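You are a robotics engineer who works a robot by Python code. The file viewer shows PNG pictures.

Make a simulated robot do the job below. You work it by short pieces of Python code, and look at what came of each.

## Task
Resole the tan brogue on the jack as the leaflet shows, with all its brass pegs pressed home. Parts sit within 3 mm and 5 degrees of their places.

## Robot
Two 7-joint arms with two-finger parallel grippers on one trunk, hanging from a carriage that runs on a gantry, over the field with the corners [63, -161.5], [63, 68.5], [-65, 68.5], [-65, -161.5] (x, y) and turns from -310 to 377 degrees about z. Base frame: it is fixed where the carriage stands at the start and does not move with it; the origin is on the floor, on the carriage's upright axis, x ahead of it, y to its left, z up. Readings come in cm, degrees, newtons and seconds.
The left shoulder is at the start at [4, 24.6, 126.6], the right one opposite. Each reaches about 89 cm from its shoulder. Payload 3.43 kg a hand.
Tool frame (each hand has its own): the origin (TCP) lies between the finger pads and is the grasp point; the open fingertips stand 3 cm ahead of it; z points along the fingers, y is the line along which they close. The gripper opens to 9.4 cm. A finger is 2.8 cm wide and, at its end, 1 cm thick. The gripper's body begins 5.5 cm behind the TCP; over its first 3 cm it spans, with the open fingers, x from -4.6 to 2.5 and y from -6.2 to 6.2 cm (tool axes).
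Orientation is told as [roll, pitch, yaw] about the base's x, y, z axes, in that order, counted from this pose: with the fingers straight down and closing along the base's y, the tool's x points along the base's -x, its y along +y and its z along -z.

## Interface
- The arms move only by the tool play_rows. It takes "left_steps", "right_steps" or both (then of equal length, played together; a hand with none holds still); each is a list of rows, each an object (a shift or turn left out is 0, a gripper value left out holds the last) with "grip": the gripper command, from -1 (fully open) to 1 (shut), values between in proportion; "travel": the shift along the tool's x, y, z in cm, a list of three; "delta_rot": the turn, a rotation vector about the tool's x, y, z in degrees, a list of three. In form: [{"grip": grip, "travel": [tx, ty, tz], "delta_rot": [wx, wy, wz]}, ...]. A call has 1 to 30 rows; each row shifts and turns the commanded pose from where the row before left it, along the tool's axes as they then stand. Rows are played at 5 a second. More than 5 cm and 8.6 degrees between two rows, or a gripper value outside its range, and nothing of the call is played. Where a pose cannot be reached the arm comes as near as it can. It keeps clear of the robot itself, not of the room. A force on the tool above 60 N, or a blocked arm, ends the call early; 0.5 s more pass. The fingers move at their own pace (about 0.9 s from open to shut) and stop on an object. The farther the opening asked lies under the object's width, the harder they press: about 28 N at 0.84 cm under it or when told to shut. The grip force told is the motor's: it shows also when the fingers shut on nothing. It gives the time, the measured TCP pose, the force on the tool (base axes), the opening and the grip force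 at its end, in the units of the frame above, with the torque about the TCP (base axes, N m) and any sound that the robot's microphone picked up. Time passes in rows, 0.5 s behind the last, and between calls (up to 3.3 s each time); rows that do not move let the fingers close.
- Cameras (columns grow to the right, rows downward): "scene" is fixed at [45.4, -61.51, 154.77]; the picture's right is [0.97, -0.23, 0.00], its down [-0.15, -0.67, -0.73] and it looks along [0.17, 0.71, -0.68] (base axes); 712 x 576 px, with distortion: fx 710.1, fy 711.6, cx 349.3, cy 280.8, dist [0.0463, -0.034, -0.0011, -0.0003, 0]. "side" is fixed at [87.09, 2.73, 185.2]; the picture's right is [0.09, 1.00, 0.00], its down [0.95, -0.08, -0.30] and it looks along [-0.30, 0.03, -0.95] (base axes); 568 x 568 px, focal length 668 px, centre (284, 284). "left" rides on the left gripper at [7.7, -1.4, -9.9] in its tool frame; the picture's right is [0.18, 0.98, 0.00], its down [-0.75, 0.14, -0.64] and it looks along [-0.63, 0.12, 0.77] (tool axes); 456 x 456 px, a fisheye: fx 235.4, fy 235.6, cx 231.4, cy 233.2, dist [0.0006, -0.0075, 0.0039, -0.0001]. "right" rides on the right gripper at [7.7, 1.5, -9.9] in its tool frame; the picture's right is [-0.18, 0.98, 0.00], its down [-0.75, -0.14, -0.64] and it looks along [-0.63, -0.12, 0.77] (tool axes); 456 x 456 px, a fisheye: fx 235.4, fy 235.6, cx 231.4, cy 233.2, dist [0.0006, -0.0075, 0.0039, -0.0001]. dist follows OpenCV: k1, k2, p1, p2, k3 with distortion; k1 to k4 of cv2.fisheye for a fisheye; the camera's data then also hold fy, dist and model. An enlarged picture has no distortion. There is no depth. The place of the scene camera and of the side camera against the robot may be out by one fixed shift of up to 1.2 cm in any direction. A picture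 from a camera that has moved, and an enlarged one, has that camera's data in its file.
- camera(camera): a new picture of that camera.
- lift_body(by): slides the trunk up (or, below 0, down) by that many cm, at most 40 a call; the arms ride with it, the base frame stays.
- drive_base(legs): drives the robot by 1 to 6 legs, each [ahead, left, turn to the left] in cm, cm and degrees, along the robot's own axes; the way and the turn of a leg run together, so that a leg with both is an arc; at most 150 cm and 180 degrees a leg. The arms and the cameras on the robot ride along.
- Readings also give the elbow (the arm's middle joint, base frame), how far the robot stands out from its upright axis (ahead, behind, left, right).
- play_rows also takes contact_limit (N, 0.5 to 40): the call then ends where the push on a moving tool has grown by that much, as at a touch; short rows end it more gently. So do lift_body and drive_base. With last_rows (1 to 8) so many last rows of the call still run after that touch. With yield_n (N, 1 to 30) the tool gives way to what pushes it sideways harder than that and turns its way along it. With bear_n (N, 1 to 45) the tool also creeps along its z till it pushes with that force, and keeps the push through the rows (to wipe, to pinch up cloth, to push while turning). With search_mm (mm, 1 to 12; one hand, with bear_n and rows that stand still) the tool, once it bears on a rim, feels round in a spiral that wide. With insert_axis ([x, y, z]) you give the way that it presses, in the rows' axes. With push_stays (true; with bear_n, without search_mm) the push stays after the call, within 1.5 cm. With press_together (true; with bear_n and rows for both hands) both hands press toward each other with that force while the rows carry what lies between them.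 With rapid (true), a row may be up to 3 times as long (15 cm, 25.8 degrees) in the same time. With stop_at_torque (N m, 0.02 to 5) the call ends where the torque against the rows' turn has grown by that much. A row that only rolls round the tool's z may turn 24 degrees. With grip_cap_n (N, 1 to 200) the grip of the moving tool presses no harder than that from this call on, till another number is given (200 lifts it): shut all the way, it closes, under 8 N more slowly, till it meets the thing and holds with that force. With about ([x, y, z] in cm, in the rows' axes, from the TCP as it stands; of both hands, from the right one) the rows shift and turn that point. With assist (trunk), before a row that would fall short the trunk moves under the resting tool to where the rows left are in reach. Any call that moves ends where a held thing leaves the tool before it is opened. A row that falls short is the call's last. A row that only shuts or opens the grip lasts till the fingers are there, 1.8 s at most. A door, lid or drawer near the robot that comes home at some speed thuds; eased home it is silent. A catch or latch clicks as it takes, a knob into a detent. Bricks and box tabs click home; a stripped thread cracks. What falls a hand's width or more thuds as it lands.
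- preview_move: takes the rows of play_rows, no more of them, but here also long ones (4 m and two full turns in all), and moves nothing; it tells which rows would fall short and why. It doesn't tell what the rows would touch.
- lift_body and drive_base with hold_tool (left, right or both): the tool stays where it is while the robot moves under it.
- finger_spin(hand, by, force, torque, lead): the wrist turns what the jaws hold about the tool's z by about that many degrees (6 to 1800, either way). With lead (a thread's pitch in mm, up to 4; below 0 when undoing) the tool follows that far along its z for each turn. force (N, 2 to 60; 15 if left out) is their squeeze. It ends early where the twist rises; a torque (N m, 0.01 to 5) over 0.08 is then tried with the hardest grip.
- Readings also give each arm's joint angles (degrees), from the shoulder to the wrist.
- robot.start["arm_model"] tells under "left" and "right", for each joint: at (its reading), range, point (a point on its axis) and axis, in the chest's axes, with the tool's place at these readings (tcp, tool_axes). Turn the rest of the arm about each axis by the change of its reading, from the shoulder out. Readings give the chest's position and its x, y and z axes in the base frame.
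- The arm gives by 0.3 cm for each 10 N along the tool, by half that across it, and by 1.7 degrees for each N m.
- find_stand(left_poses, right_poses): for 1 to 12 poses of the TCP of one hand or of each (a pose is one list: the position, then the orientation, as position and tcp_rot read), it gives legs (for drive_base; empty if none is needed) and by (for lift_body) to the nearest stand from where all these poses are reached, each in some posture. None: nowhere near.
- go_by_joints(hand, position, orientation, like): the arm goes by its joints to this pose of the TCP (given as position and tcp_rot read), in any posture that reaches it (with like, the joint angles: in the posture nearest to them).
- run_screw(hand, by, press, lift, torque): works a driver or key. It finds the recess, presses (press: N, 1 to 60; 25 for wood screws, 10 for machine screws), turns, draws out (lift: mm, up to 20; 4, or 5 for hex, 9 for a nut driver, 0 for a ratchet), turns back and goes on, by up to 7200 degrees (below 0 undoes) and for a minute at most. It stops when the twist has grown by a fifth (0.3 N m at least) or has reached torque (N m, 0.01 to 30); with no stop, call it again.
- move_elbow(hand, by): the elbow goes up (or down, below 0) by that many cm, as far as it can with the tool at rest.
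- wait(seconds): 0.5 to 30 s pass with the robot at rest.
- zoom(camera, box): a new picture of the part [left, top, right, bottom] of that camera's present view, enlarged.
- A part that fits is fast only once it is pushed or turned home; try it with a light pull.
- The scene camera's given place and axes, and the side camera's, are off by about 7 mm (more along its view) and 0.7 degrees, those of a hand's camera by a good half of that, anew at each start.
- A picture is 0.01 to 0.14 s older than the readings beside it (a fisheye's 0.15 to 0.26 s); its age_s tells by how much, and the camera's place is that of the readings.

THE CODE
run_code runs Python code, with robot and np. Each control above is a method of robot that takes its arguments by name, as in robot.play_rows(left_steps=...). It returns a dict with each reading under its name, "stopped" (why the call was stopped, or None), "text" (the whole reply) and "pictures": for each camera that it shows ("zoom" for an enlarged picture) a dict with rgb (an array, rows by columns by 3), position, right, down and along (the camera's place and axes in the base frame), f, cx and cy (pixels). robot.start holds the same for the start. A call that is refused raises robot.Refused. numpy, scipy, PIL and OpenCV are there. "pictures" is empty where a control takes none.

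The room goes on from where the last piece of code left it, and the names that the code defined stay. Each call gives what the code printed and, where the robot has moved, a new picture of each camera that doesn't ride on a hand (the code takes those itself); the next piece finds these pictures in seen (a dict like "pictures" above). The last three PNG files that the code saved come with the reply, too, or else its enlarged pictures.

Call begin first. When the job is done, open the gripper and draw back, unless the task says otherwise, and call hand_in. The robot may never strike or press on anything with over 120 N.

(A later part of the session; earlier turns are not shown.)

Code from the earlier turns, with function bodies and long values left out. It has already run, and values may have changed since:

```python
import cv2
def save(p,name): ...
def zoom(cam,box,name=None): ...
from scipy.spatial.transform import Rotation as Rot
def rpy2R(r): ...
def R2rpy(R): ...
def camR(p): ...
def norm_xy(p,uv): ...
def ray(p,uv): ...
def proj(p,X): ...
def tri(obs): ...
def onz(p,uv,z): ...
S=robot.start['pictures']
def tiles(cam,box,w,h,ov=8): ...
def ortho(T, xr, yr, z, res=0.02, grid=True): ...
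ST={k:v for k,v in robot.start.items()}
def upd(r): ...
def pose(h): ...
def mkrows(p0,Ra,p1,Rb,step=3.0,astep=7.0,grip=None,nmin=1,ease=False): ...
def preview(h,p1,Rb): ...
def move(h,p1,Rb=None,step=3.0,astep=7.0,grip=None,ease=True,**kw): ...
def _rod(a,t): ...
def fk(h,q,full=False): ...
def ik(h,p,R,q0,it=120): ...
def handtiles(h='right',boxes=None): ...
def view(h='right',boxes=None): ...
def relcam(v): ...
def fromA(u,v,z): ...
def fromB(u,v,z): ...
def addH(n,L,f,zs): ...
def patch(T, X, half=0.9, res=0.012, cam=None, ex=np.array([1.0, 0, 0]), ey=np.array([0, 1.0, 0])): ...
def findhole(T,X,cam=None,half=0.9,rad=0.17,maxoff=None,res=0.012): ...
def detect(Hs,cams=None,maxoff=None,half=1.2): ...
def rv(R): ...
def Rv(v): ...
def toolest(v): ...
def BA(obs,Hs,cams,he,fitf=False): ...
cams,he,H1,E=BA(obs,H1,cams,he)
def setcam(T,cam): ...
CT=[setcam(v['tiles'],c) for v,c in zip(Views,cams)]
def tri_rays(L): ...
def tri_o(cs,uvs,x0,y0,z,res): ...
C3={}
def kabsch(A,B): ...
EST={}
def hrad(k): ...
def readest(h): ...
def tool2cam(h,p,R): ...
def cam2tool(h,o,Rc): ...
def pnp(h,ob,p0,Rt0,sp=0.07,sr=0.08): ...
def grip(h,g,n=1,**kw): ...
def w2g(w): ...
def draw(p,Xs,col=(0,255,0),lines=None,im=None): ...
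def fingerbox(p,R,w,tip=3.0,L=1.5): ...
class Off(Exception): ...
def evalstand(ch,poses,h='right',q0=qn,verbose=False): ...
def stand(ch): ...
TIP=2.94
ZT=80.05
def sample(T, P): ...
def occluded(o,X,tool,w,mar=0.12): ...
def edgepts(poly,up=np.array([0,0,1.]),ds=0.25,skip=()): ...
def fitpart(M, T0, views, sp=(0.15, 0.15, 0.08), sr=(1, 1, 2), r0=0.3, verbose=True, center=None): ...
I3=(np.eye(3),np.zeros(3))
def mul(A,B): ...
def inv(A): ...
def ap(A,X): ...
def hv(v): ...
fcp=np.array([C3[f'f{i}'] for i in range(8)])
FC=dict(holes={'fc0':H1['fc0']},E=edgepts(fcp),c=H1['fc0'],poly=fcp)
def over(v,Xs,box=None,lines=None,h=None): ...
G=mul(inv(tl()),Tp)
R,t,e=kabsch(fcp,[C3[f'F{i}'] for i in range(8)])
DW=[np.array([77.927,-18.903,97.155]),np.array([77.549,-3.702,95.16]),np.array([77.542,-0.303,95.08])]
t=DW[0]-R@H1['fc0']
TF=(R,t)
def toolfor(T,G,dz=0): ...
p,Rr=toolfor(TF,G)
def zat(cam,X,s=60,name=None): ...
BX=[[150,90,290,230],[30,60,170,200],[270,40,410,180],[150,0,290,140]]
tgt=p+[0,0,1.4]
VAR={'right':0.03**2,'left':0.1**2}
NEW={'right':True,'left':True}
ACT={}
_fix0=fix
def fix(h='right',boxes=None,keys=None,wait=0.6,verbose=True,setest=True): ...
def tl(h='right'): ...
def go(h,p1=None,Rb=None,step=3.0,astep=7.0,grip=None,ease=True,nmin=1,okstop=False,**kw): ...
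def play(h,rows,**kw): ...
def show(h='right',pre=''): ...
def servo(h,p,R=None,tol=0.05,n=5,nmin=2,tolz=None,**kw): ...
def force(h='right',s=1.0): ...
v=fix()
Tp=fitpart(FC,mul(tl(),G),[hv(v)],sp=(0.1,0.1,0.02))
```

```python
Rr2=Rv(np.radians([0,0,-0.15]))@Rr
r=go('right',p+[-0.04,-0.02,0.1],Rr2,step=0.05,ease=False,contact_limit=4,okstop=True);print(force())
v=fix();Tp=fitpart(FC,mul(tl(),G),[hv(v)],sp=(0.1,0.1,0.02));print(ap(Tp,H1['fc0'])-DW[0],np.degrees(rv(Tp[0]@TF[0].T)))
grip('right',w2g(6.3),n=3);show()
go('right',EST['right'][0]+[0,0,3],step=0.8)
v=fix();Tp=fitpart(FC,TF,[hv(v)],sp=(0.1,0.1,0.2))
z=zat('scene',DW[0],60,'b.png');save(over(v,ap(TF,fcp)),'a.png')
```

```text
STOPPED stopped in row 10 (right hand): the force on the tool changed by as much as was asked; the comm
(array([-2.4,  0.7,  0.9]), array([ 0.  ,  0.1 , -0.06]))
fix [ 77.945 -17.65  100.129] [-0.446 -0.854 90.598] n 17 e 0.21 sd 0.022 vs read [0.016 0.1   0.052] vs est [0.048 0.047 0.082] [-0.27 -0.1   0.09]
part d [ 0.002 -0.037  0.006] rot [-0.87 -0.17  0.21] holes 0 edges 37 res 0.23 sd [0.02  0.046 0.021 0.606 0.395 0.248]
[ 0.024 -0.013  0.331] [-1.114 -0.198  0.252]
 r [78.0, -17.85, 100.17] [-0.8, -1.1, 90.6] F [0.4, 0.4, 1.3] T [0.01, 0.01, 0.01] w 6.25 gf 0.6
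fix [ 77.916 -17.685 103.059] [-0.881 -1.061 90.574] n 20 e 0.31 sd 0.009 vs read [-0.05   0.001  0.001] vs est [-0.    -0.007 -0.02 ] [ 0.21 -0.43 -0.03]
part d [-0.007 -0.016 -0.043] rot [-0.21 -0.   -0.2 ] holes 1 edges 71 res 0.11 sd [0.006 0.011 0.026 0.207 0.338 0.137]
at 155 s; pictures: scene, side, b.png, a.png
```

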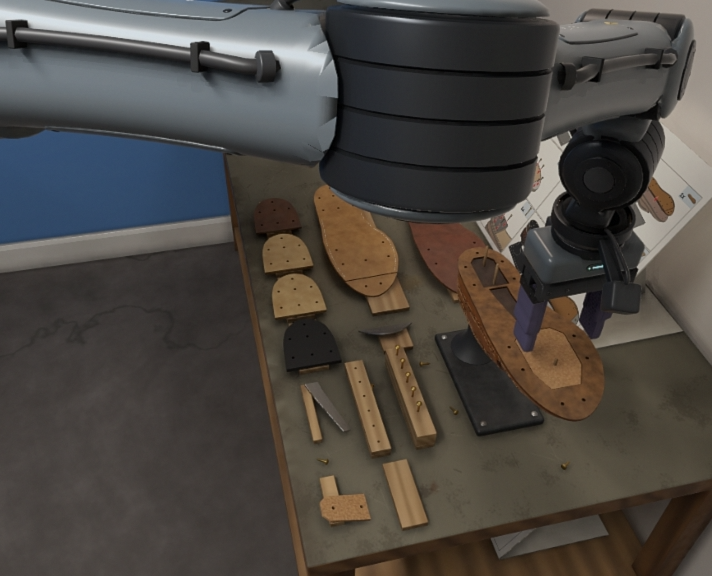

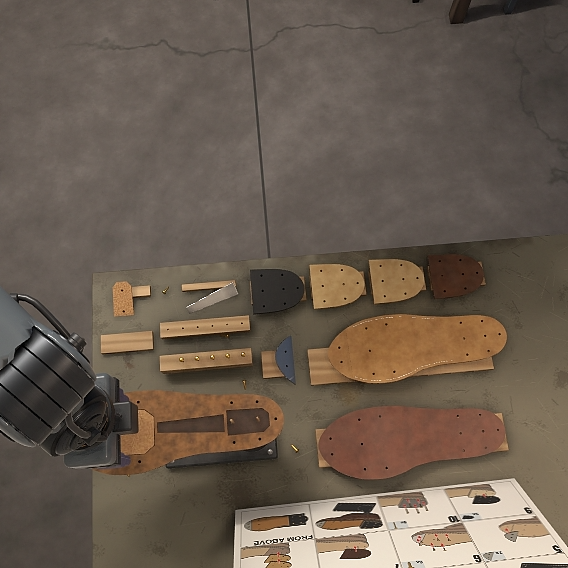

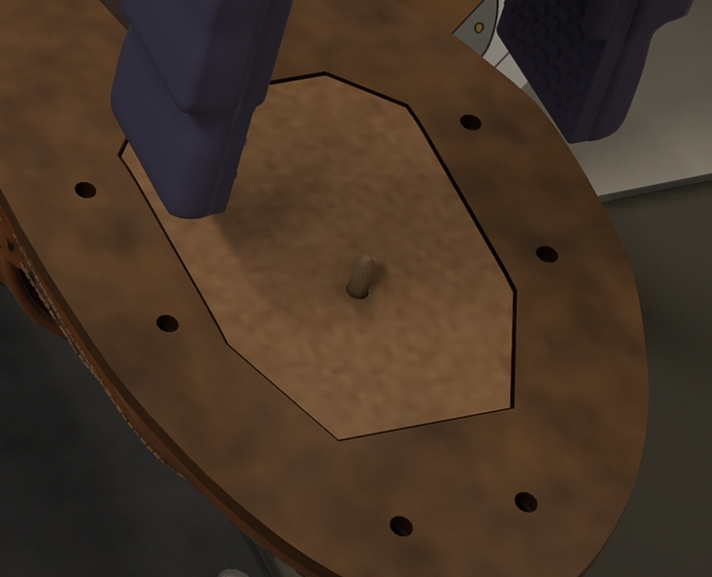

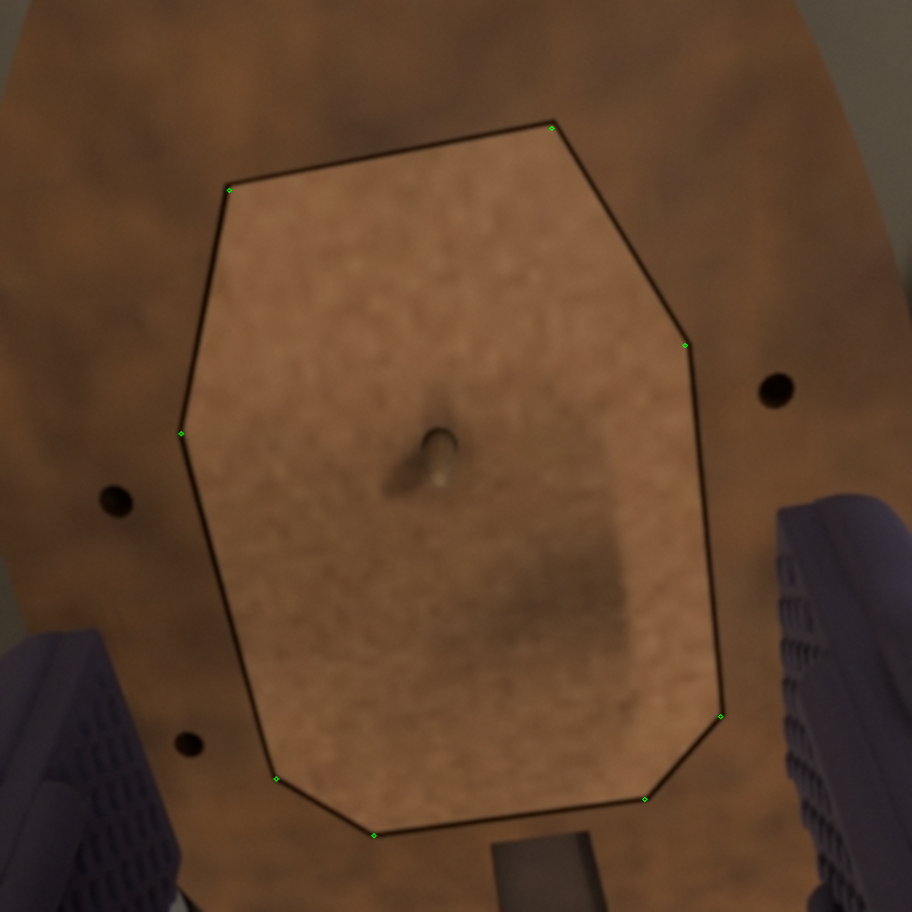

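```python
go('right',[76,-17,106],[0,0,90]);go('right',[60,-11,104],[0,0,100]);grip('right',w2g(2.1))
pg=np.array([56.92,-8.97,ZT+TIP+0.04]);Rg=rpy2R([0,0,110.6])
go('right',pg+[0,0,5],Rg);v=fix()
v=servo('right',pg+[0,0,1.8],Rg,tol=0.08)
X,Ln=fingerbox(pg,Rg,2.1,TIP,0.3)
save(over(v,X,lines=Ln,box=[170,80,300,210]),'a.png')
save(draw(CT[0][0],X,lines=Ln),'b.png')
o=ortho(CT[0],[52,63],[-13,-1],80.5,0.02)
for a,b in Ln: cv2.line(o,(int((X[a][1]+13)/0.02),int((X[a][0]-52)/0.02)),(int((X[b][1]+13)/0.02),int((X[b][0]-52)/0.02)),(0,255,0))
save(o,'b.png')
```

```text
fix [56.86  -9.032 88.089] [  0.053  -0.131 110.48 ] n 9 e 0.40 sd 0.006 vs read [ 0.023  0.01  -0.016] vs est [-0.06  -0.062  0.059] [ 0.1   0.1  -0.12]
servo 5 at [56.915 -8.898 84.826] [ -0.22   0.19 110.47] err [-0.005  0.072 -0.004] [-0.1  -0.27 -0.13] cmd err [0.003 0.016 0.001] n 6
at 173 s; pictures: scene, side, a.png, b.png
```

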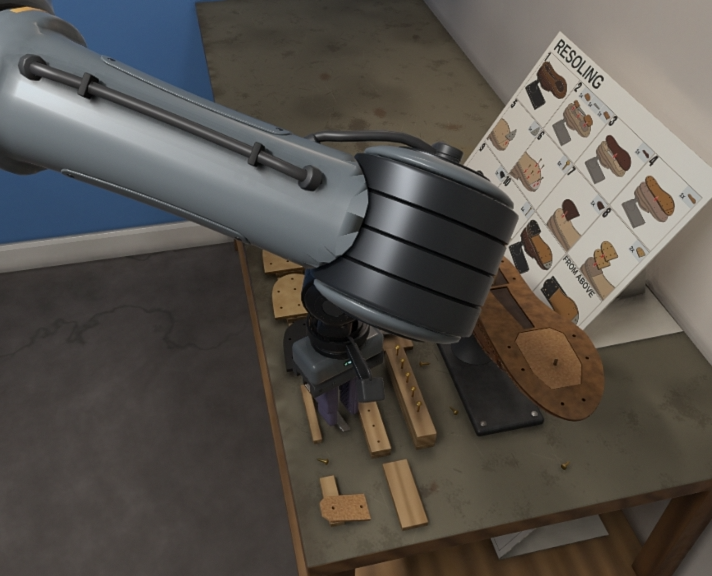

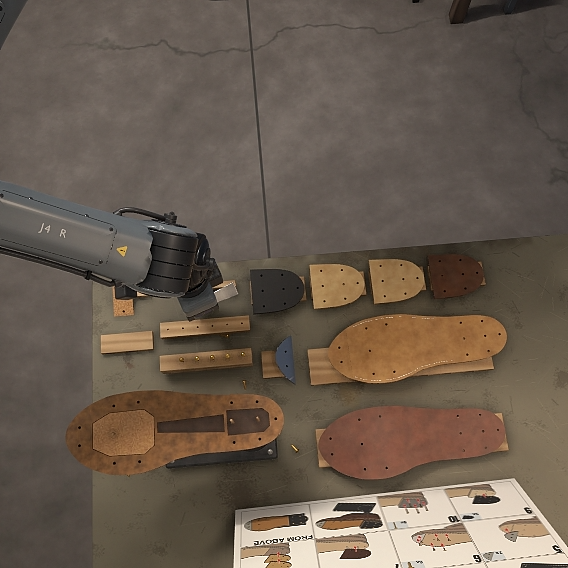

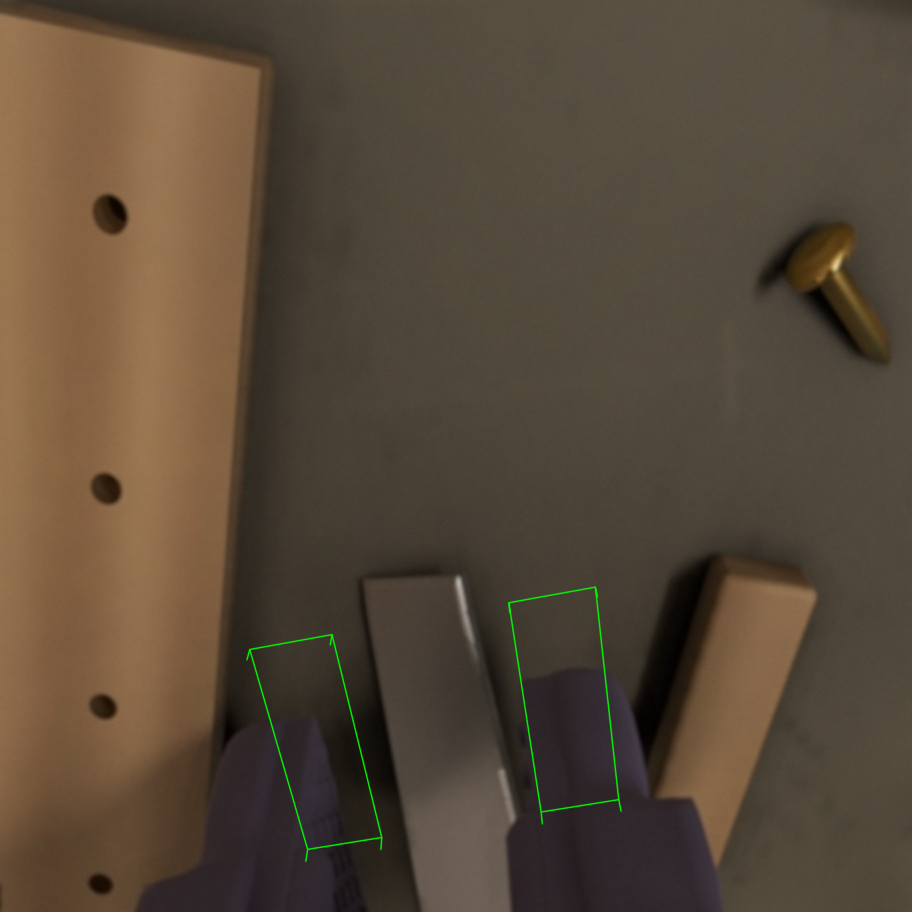

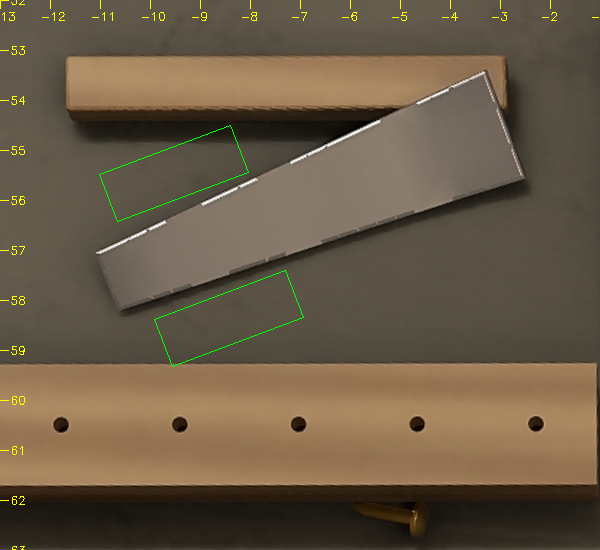

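```python
r=go('right',pg,Rg,step=0.12,ease=False,contact_limit=4,okstop=True);v=fix();print(force())
grip('right',1,grip_cap_n=14);grip('right',1,n=3);show()
v=fix(setest=False)
save(over(v,[C3[f's{i}'] for i in range(4)],box=[165,110,305,250]),'a.png')
go('right',EST['right'][0]+[0,0,3],step=0.6);show();v=fix()
save(over(v,[C3[f's{i}'] for i in range(4)],box=[165,110,305,250]),'b.png')
z=zat('scene',[56,-7,84],60,'c.png')
```

```text
fix [56.95  -8.957 83.087] [ -0.041  -0.237 110.537] n 6 e 0.40 sd 0.007 vs read [-0.011 -0.08   0.006] vs est [0.03  0.013 0.057] [ 0.24  0.05 -0.06]
(array([ 0.1, -0.4,  0.4]), array([-0.01, -0.02, -0.01]))
 r [57.15, -8.85, 83.31] [0.0, -0.4, 110.7] F [1.2, 1.2, 6.4] T [-0.02, -0.03, -0.03] w 0.07 gf 28.1
fix [57.078 -8.916 83.236] [ -0.068  -0.399 110.722] n 8 e 0.41 sd 0.004 vs read [-0.062 -0.077 -0.048] vs est [0.15  0.051 0.193] [0.16 0.03 0.19]
 r [57.01, -8.77, 85.96] [0.1, -0.4, 110.7] F [0.1, 0.3, -0.4] T [0.01, 0.02, 0.01] w 0.07 gf 28.6
fix [57.016 -8.947 86.024] [  0.126  -0.356 110.716] n 8 e 0.33 sd 0.006 vs read [-0.006 -0.117  0.064] vs est [ 0.089  0.02  -0.019] [0.05 0.2  0.18]
at 184 s; pictures: scene, side, a.png, b.png, c.png
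```

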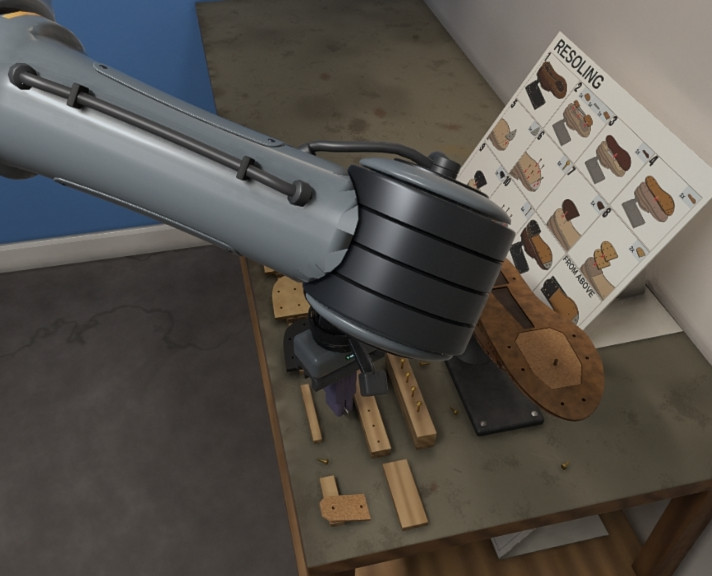

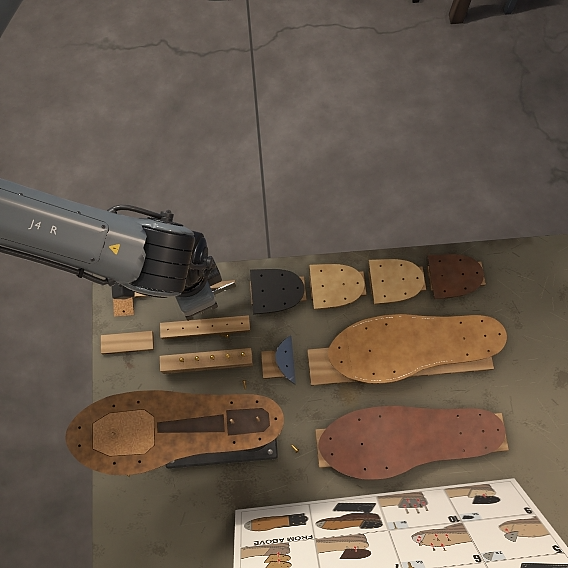

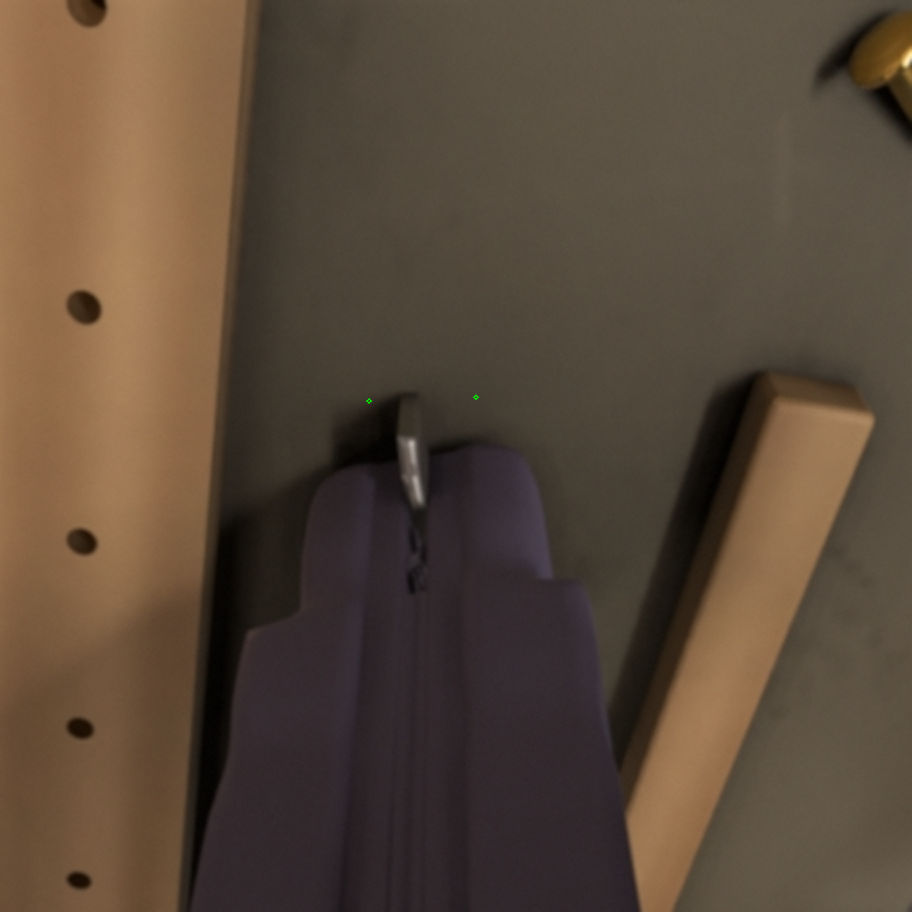

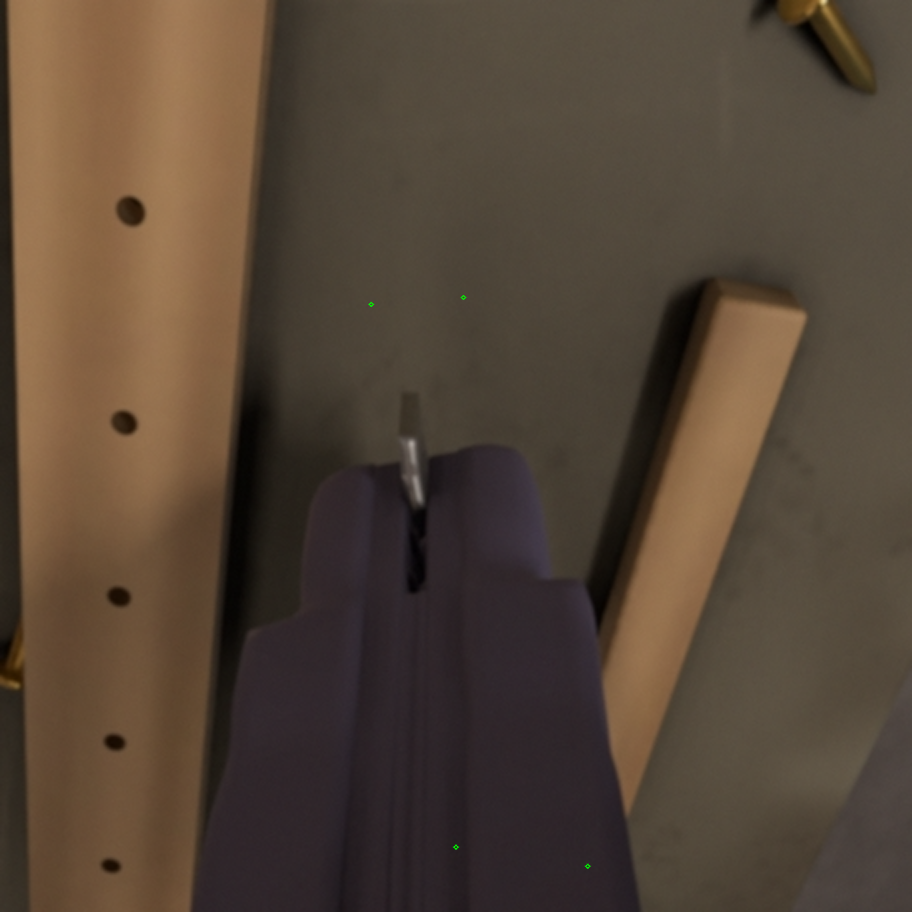

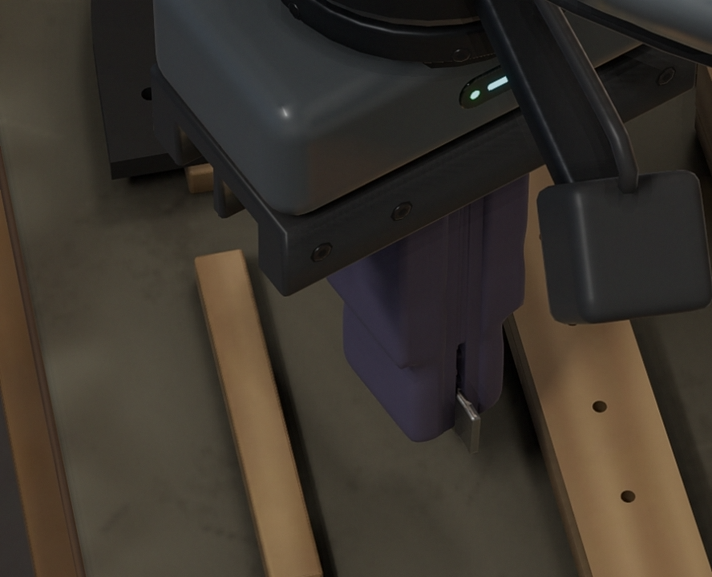

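```python
Rt=Rv(np.radians([0,-20,0]))@rpy2R([0,0,90])
def tipto(X,R): return np.array(X,float)-R@[0,0,TIP]
go('right',tipto([57.6,-9.0,82.5],Rt),Rt,astep=4);v=fix()
r=go('right',tipto([57.6,-9.0,80.1],Rt),Rt,step=0.08,ease=False,contact_limit=3,okstop=True);v=fix(setest=False);print(force(),v['tp']+v['tR']@[0,0,TIP])
go('right',EST['right'][0]+[-0.2,0,0.17],step=0.2)
grip('right',w2g(0.75),n=3);show();v=fix()
save(over(v,[[57.6,-9,80.05]],box=[165,110,305,250]),'a.png')
z=zat('scene',[56,-7,82],60,'c.png')
```

```text
fix [56.566 -9.021 85.195] [-20.123   0.089  90.039] n 4 e 0.21 sd 0.008 vs read [ 0.017 -0.012 -0.015] vs est [-0.028 -0.021 -0.067] [-0.09 -0.12  0.04]
STOPPED stopped in row 28 (right hand): the force on the tool changed by as much as was asked; the comm
fix [56.581 -8.951 83.204] [-20.095   0.097  90.03 ] n 4 e 0.44 sd 0.013 vs read [ 0.028  0.01  -0.015] vs est [-0.01   0.052  0.011] [-0.08 -0.08  0.02]
(array([-0.5, -0.4,  0.6]), array([-0.03,  0.01, -0.02])) [57.591 -8.955 80.443]
 r [56.3, -8.98, 83.42] [-20.1, 0.1, 90.0] F [-0.2, 0.1, 0.0] T [-0.02, -0.02, 0.02] w 0.72 gf 0.1
fix [56.278 -8.991 83.47 ] [-20.123   0.057  90.036] n 3 e 0.19 sd 0.017 vs read [-0.02  -0.019  0.004] vs est [-0.113  0.011  0.106] [-0.04 -0.11  0.03]
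at 198 s; pictures: scene, side, a.png, c.png
```

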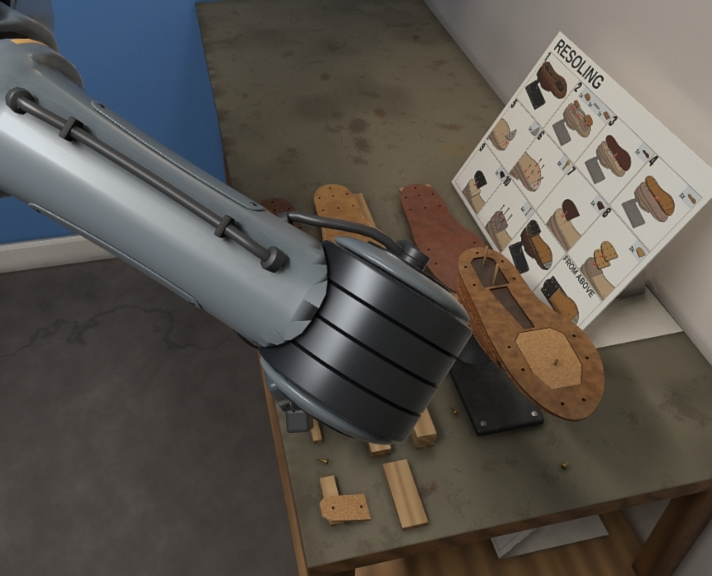

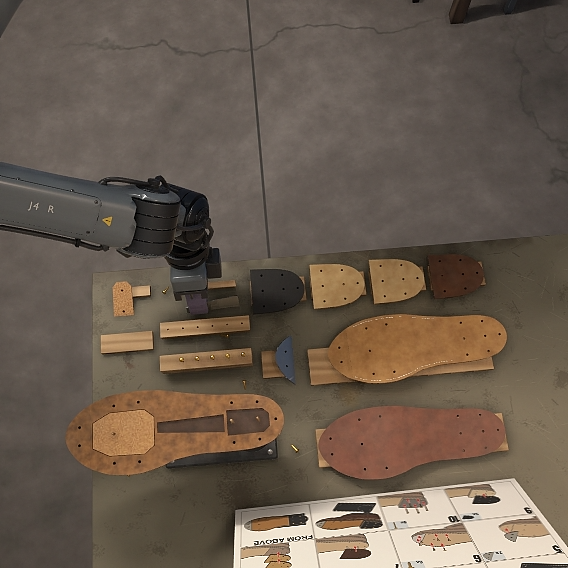

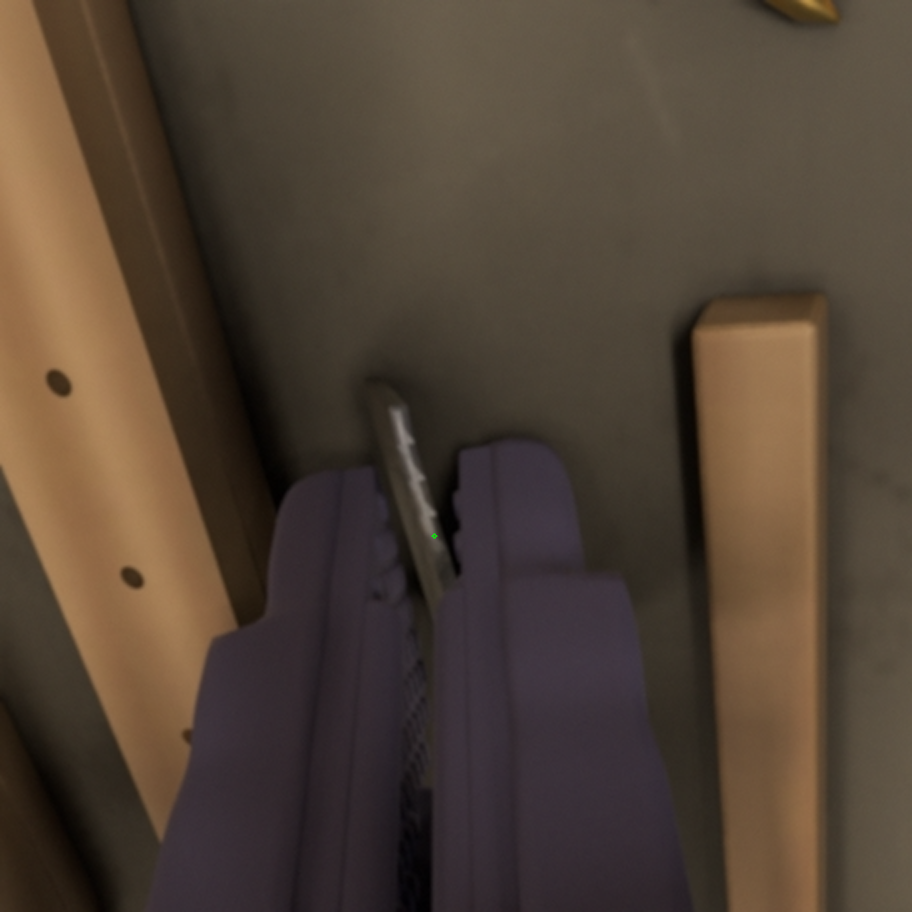

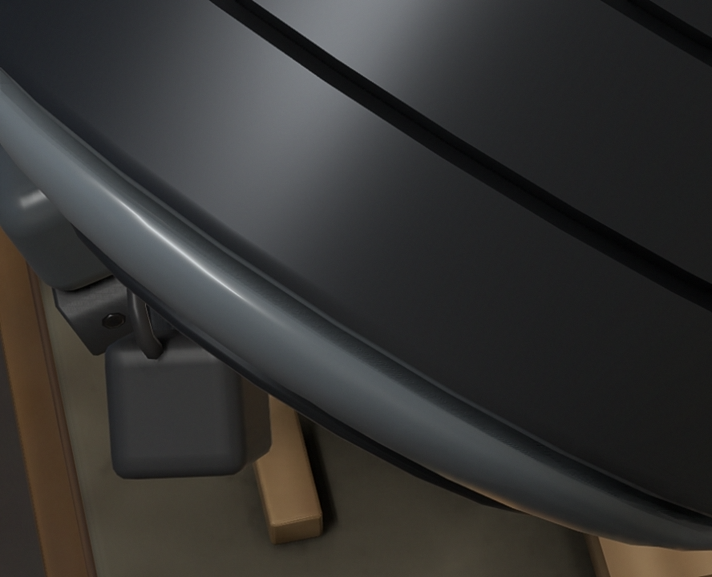

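```python
for w in (1.3,1.9,2.5):
    go('right',EST['right'][0]+[-0.25,0,0.11],grip=w2g(w),nmin=3,ease=False);show()
v=fix()
save(over(v,[[57.6,-9,80.05]],box=[165,110,305,250]),'a.png')
z=zat('side',[56,-7,82],50,'c.png')
```

```text
r [55.92, -9.04, 83.5] [-20.1, 0.1, 90.1] F [0.1, -0.2, -0.2] T [0.01, -0.01, 0.01] w 1.33 gf 0.0
 r [55.67, -9.04, 83.55] [-20.1, 0.1, 90.0] F [0.1, 0.4, 0.6] T [-0.02, -0.02, 0.02] w 1.92 gf 0.1
 r [55.75, -9.09, 83.75] [-20.4, 0.1, 90.0] F [2.1, -1.2, -1.3] T [-0.03, -0.08, -0.03] w 2.5 gf 0.0
fix [55.669 -9.066 83.786] [-20.433   0.179  89.866] n 3 e 0.30 sd 0.018 vs read [-0.036 -0.025 -0.001] vs est [ 0.094 -0.07   0.03 ] [-0.12 -0.31 -0.17]
at 202 s; pictures: scene, side, a.png, c.png
```

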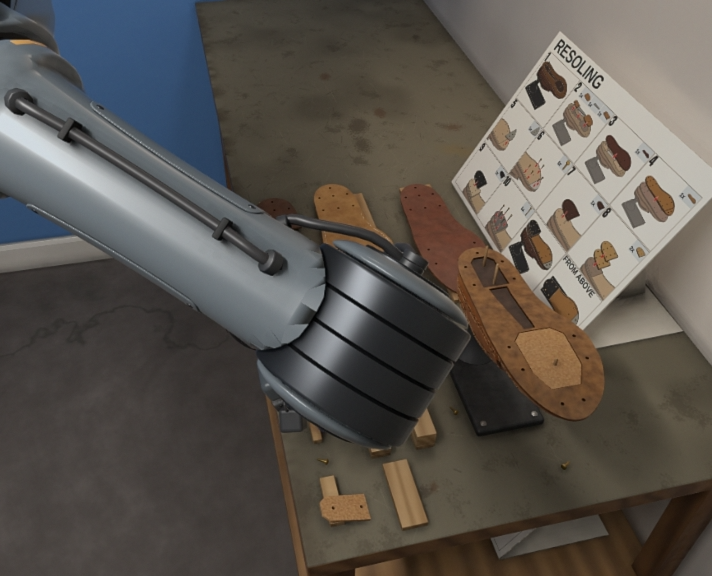

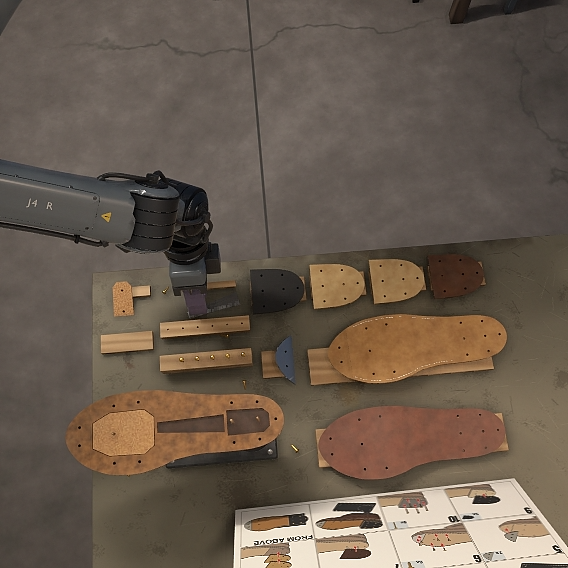

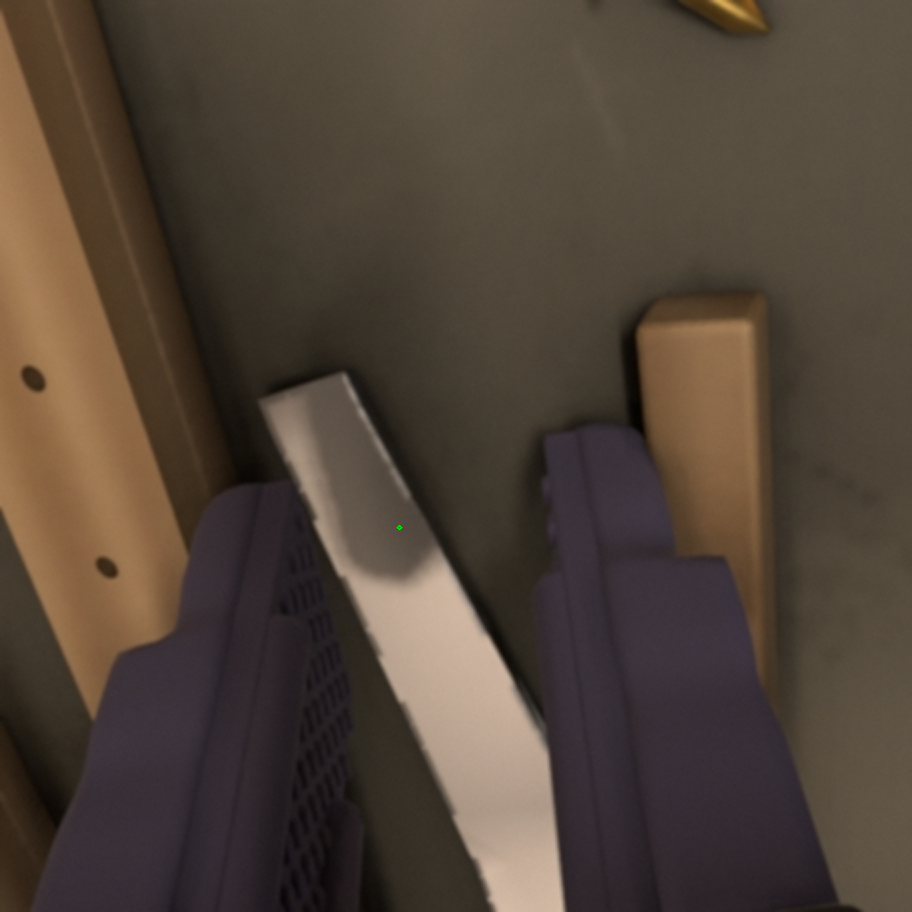

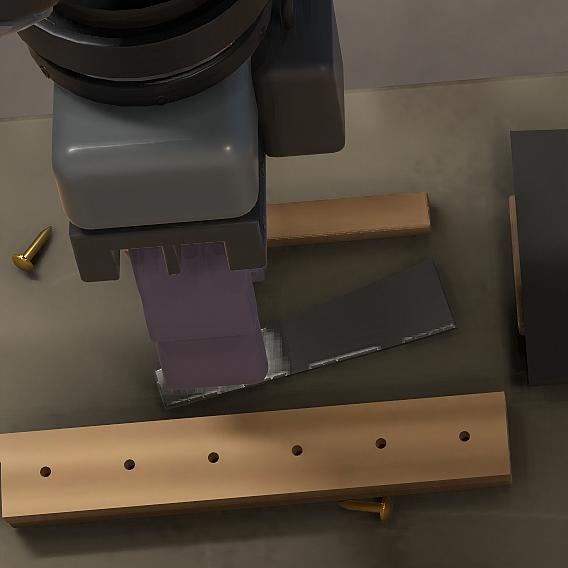

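```python
go('right',EST['right'][0]+[0.1,0,3],step=0.6);grip('right',-1)
go('right',[58,-2,91],[0,0,90]);v1=fix()
go('right',[62,-6.5,90],[0,0,20]);v2=fix()
go('right',[60,-6.5,90],[15,0,170]) if False else None
go('right',[60,-22,100],[0,0,40]);v3=fix()
zs=zat('side',[57,-7,80.3],50)
save(np.vstack([ortho(T,[54,60],[-12.5,-1.5],80.3,0.0125) for T in (v1['T'],v2['T'])]),'a.png')
save(np.vstack([ortho(T,[54,60],[-12.5,-1.5],80.3,0.0125) for T in ([zs],v3['T'])]),'b.png')
```

```text
fix [57.837 -1.946 90.856] [ 0.323 -0.176 90.133] n 17 e 0.28 sd 0.006 vs read [-0.    -0.077  0.003] vs est [-0.163  0.054 -0.144] [0.18 0.32 0.13]
fix [62.049 -6.482 90.178] [ 0.039  0.208 20.339] n 35 e 0.59 sd 0.005 vs read [ 0.023 -0.028  0.02 ] vs est [0.049 0.018 0.178] [-0.03  0.21  0.34]
fix [ 60.016 -22.029 100.032] [-0.157 -0.283 39.742] n 30 e 0.14 sd 0.019 vs read [-0.008 -0.014  0.054] vs est [ 0.016 -0.029  0.032] [ 0.06 -0.32 -0.26]
at 216 s; pictures: scene, side, a.png, b.png
```

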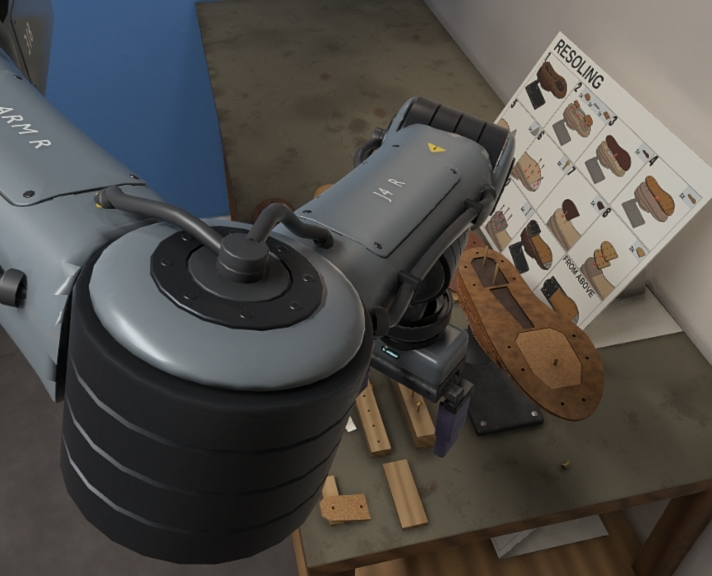

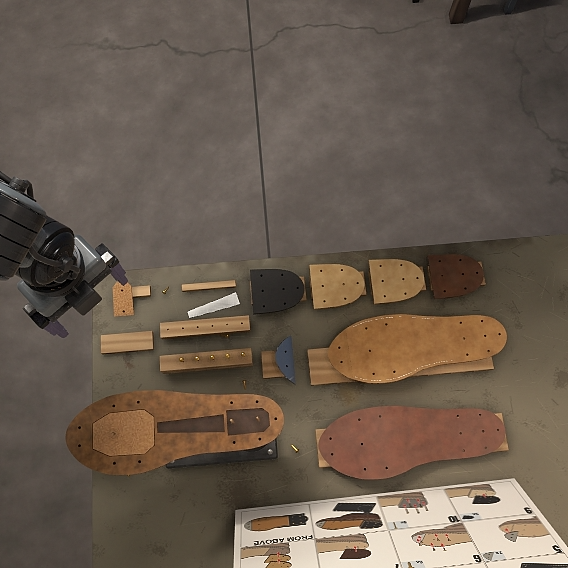

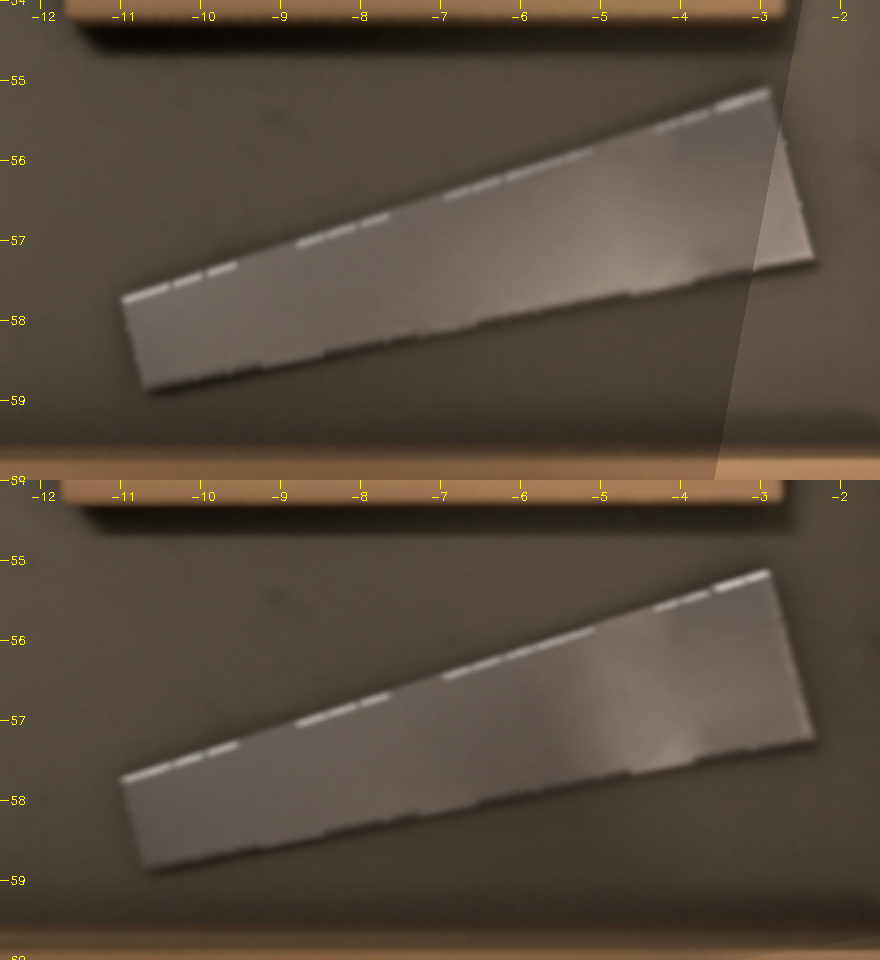

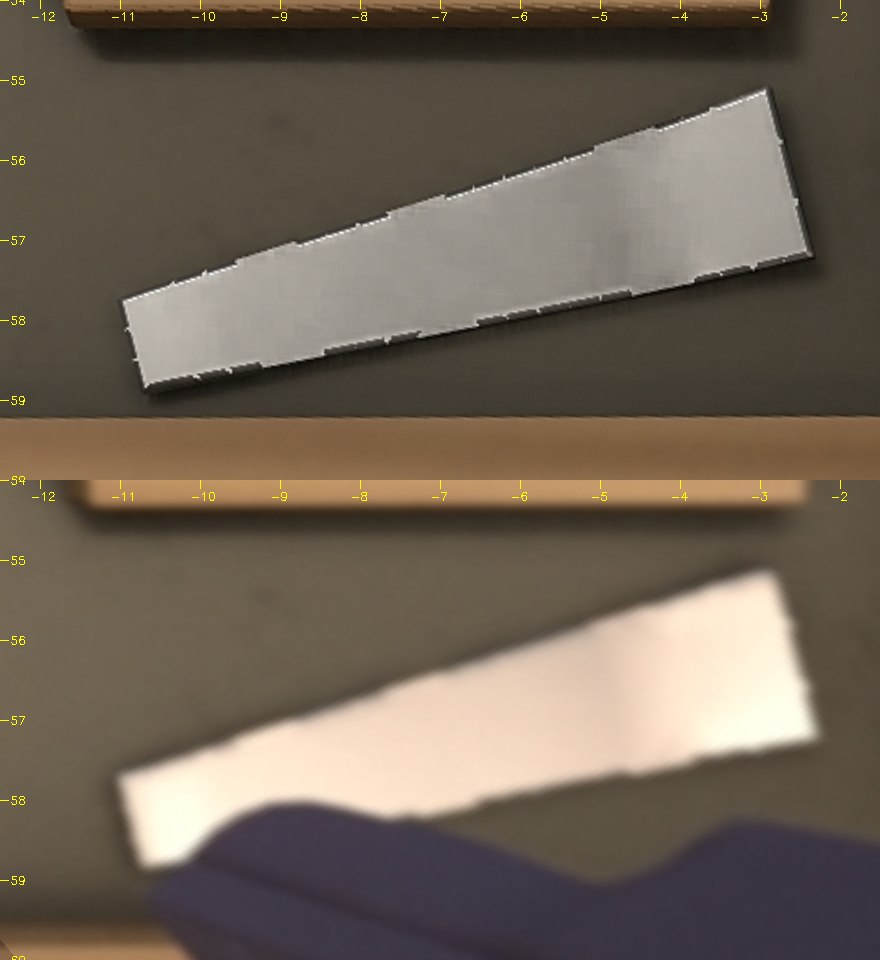

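```python
sn0,sn1,sw0,sw1=np.array([57.745,-10.975,80.29]),np.array([58.87,-10.68,80.29]),np.array([55.105,-2.89,80.34]),np.array([57.225,-2.325,80.34])
prof=[(0,0),(0.15,0.05),(0.4,0.04),(0.7,-0.04),(0.82,-0.05),(1,0)]
shp=np.array([sn0+(sw0-sn0)*s+[0,0,d] for s,d in prof]+[sn1+(sw1-sn1)*s+[0,0,d] for s,d in prof[::-1]])
SK=dict(E=edgepts(shp,ds=0.2),c=shp.mean(0),poly=shp)
Ts=fitpart(SK,I3,[(v1['T'],(v1['tp'],v1['tR']),9.4),(v2['T'],(v2['tp'],v2['tR']),9.4)],sp=(0.1,0.1,0.03),sr=(0.5,1,1),r0=0.15)
grip('right',w2g(2.4))
pg=np.array([56.94,-5.6,80.11+TIP]);Rg=rpy2R([0,0,104.67])
go('right',[58,-10,95],Rg);go('right',pg+[0,0,4],Rg);v=fix()
v=servo('right',pg+[0,0,1.7],Rg,tol=0.06,nmin=3,tolz=0.1)
X,Ln=fingerbox(pg,Rg,2.4,TIP,0.3)
save(over(v,X,lines=Ln,box=[170,80,300,210]),'a.png')
r=go('right',pg,Rg,step=0.12,ease=False,contact_limit=3,okstop=True);v=fix();print(force(),v['tp']-pg)
save(over(v,shp,box=[170,80,300,210]),'b.png')
```

```text
part d [-0.018 -0.023  0.004] rot [0.03 0.26 0.03] holes 0 edges 110 res 0.56 sd [0.005 0.009 0.019 0.441 0.905 0.102]
fix [56.812 -5.58  86.887] [  0.197   0.05  104.867] n 8 e 0.26 sd 0.009 vs read [ 0.017 -0.029 -0.024] vs est [-0.128  0.02  -0.163] [-0.1   0.18  0.2 ]
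servo 4 at [56.908 -5.567 84.821] [  0.23   0.01 104.78] err [-0.032  0.033  0.071] [-0.07  0.22  0.11] cmd err [-0.008  0.006  0.017] n 6
fix [56.943 -5.54  83.082] [  0.152   0.056 104.779] n 5 e 0.31 sd 0.009 vs read [-0.022  0.021  0.028] vs est [0.003 0.06  0.032] [-0.09  0.13  0.11]
(array([-0.5,  0.6, -0.4]), array([-0.01, -0.01,  0.02])) [0.003 0.06  0.032]
at 236 s; pictures: scene, side, a.png, b.png
```

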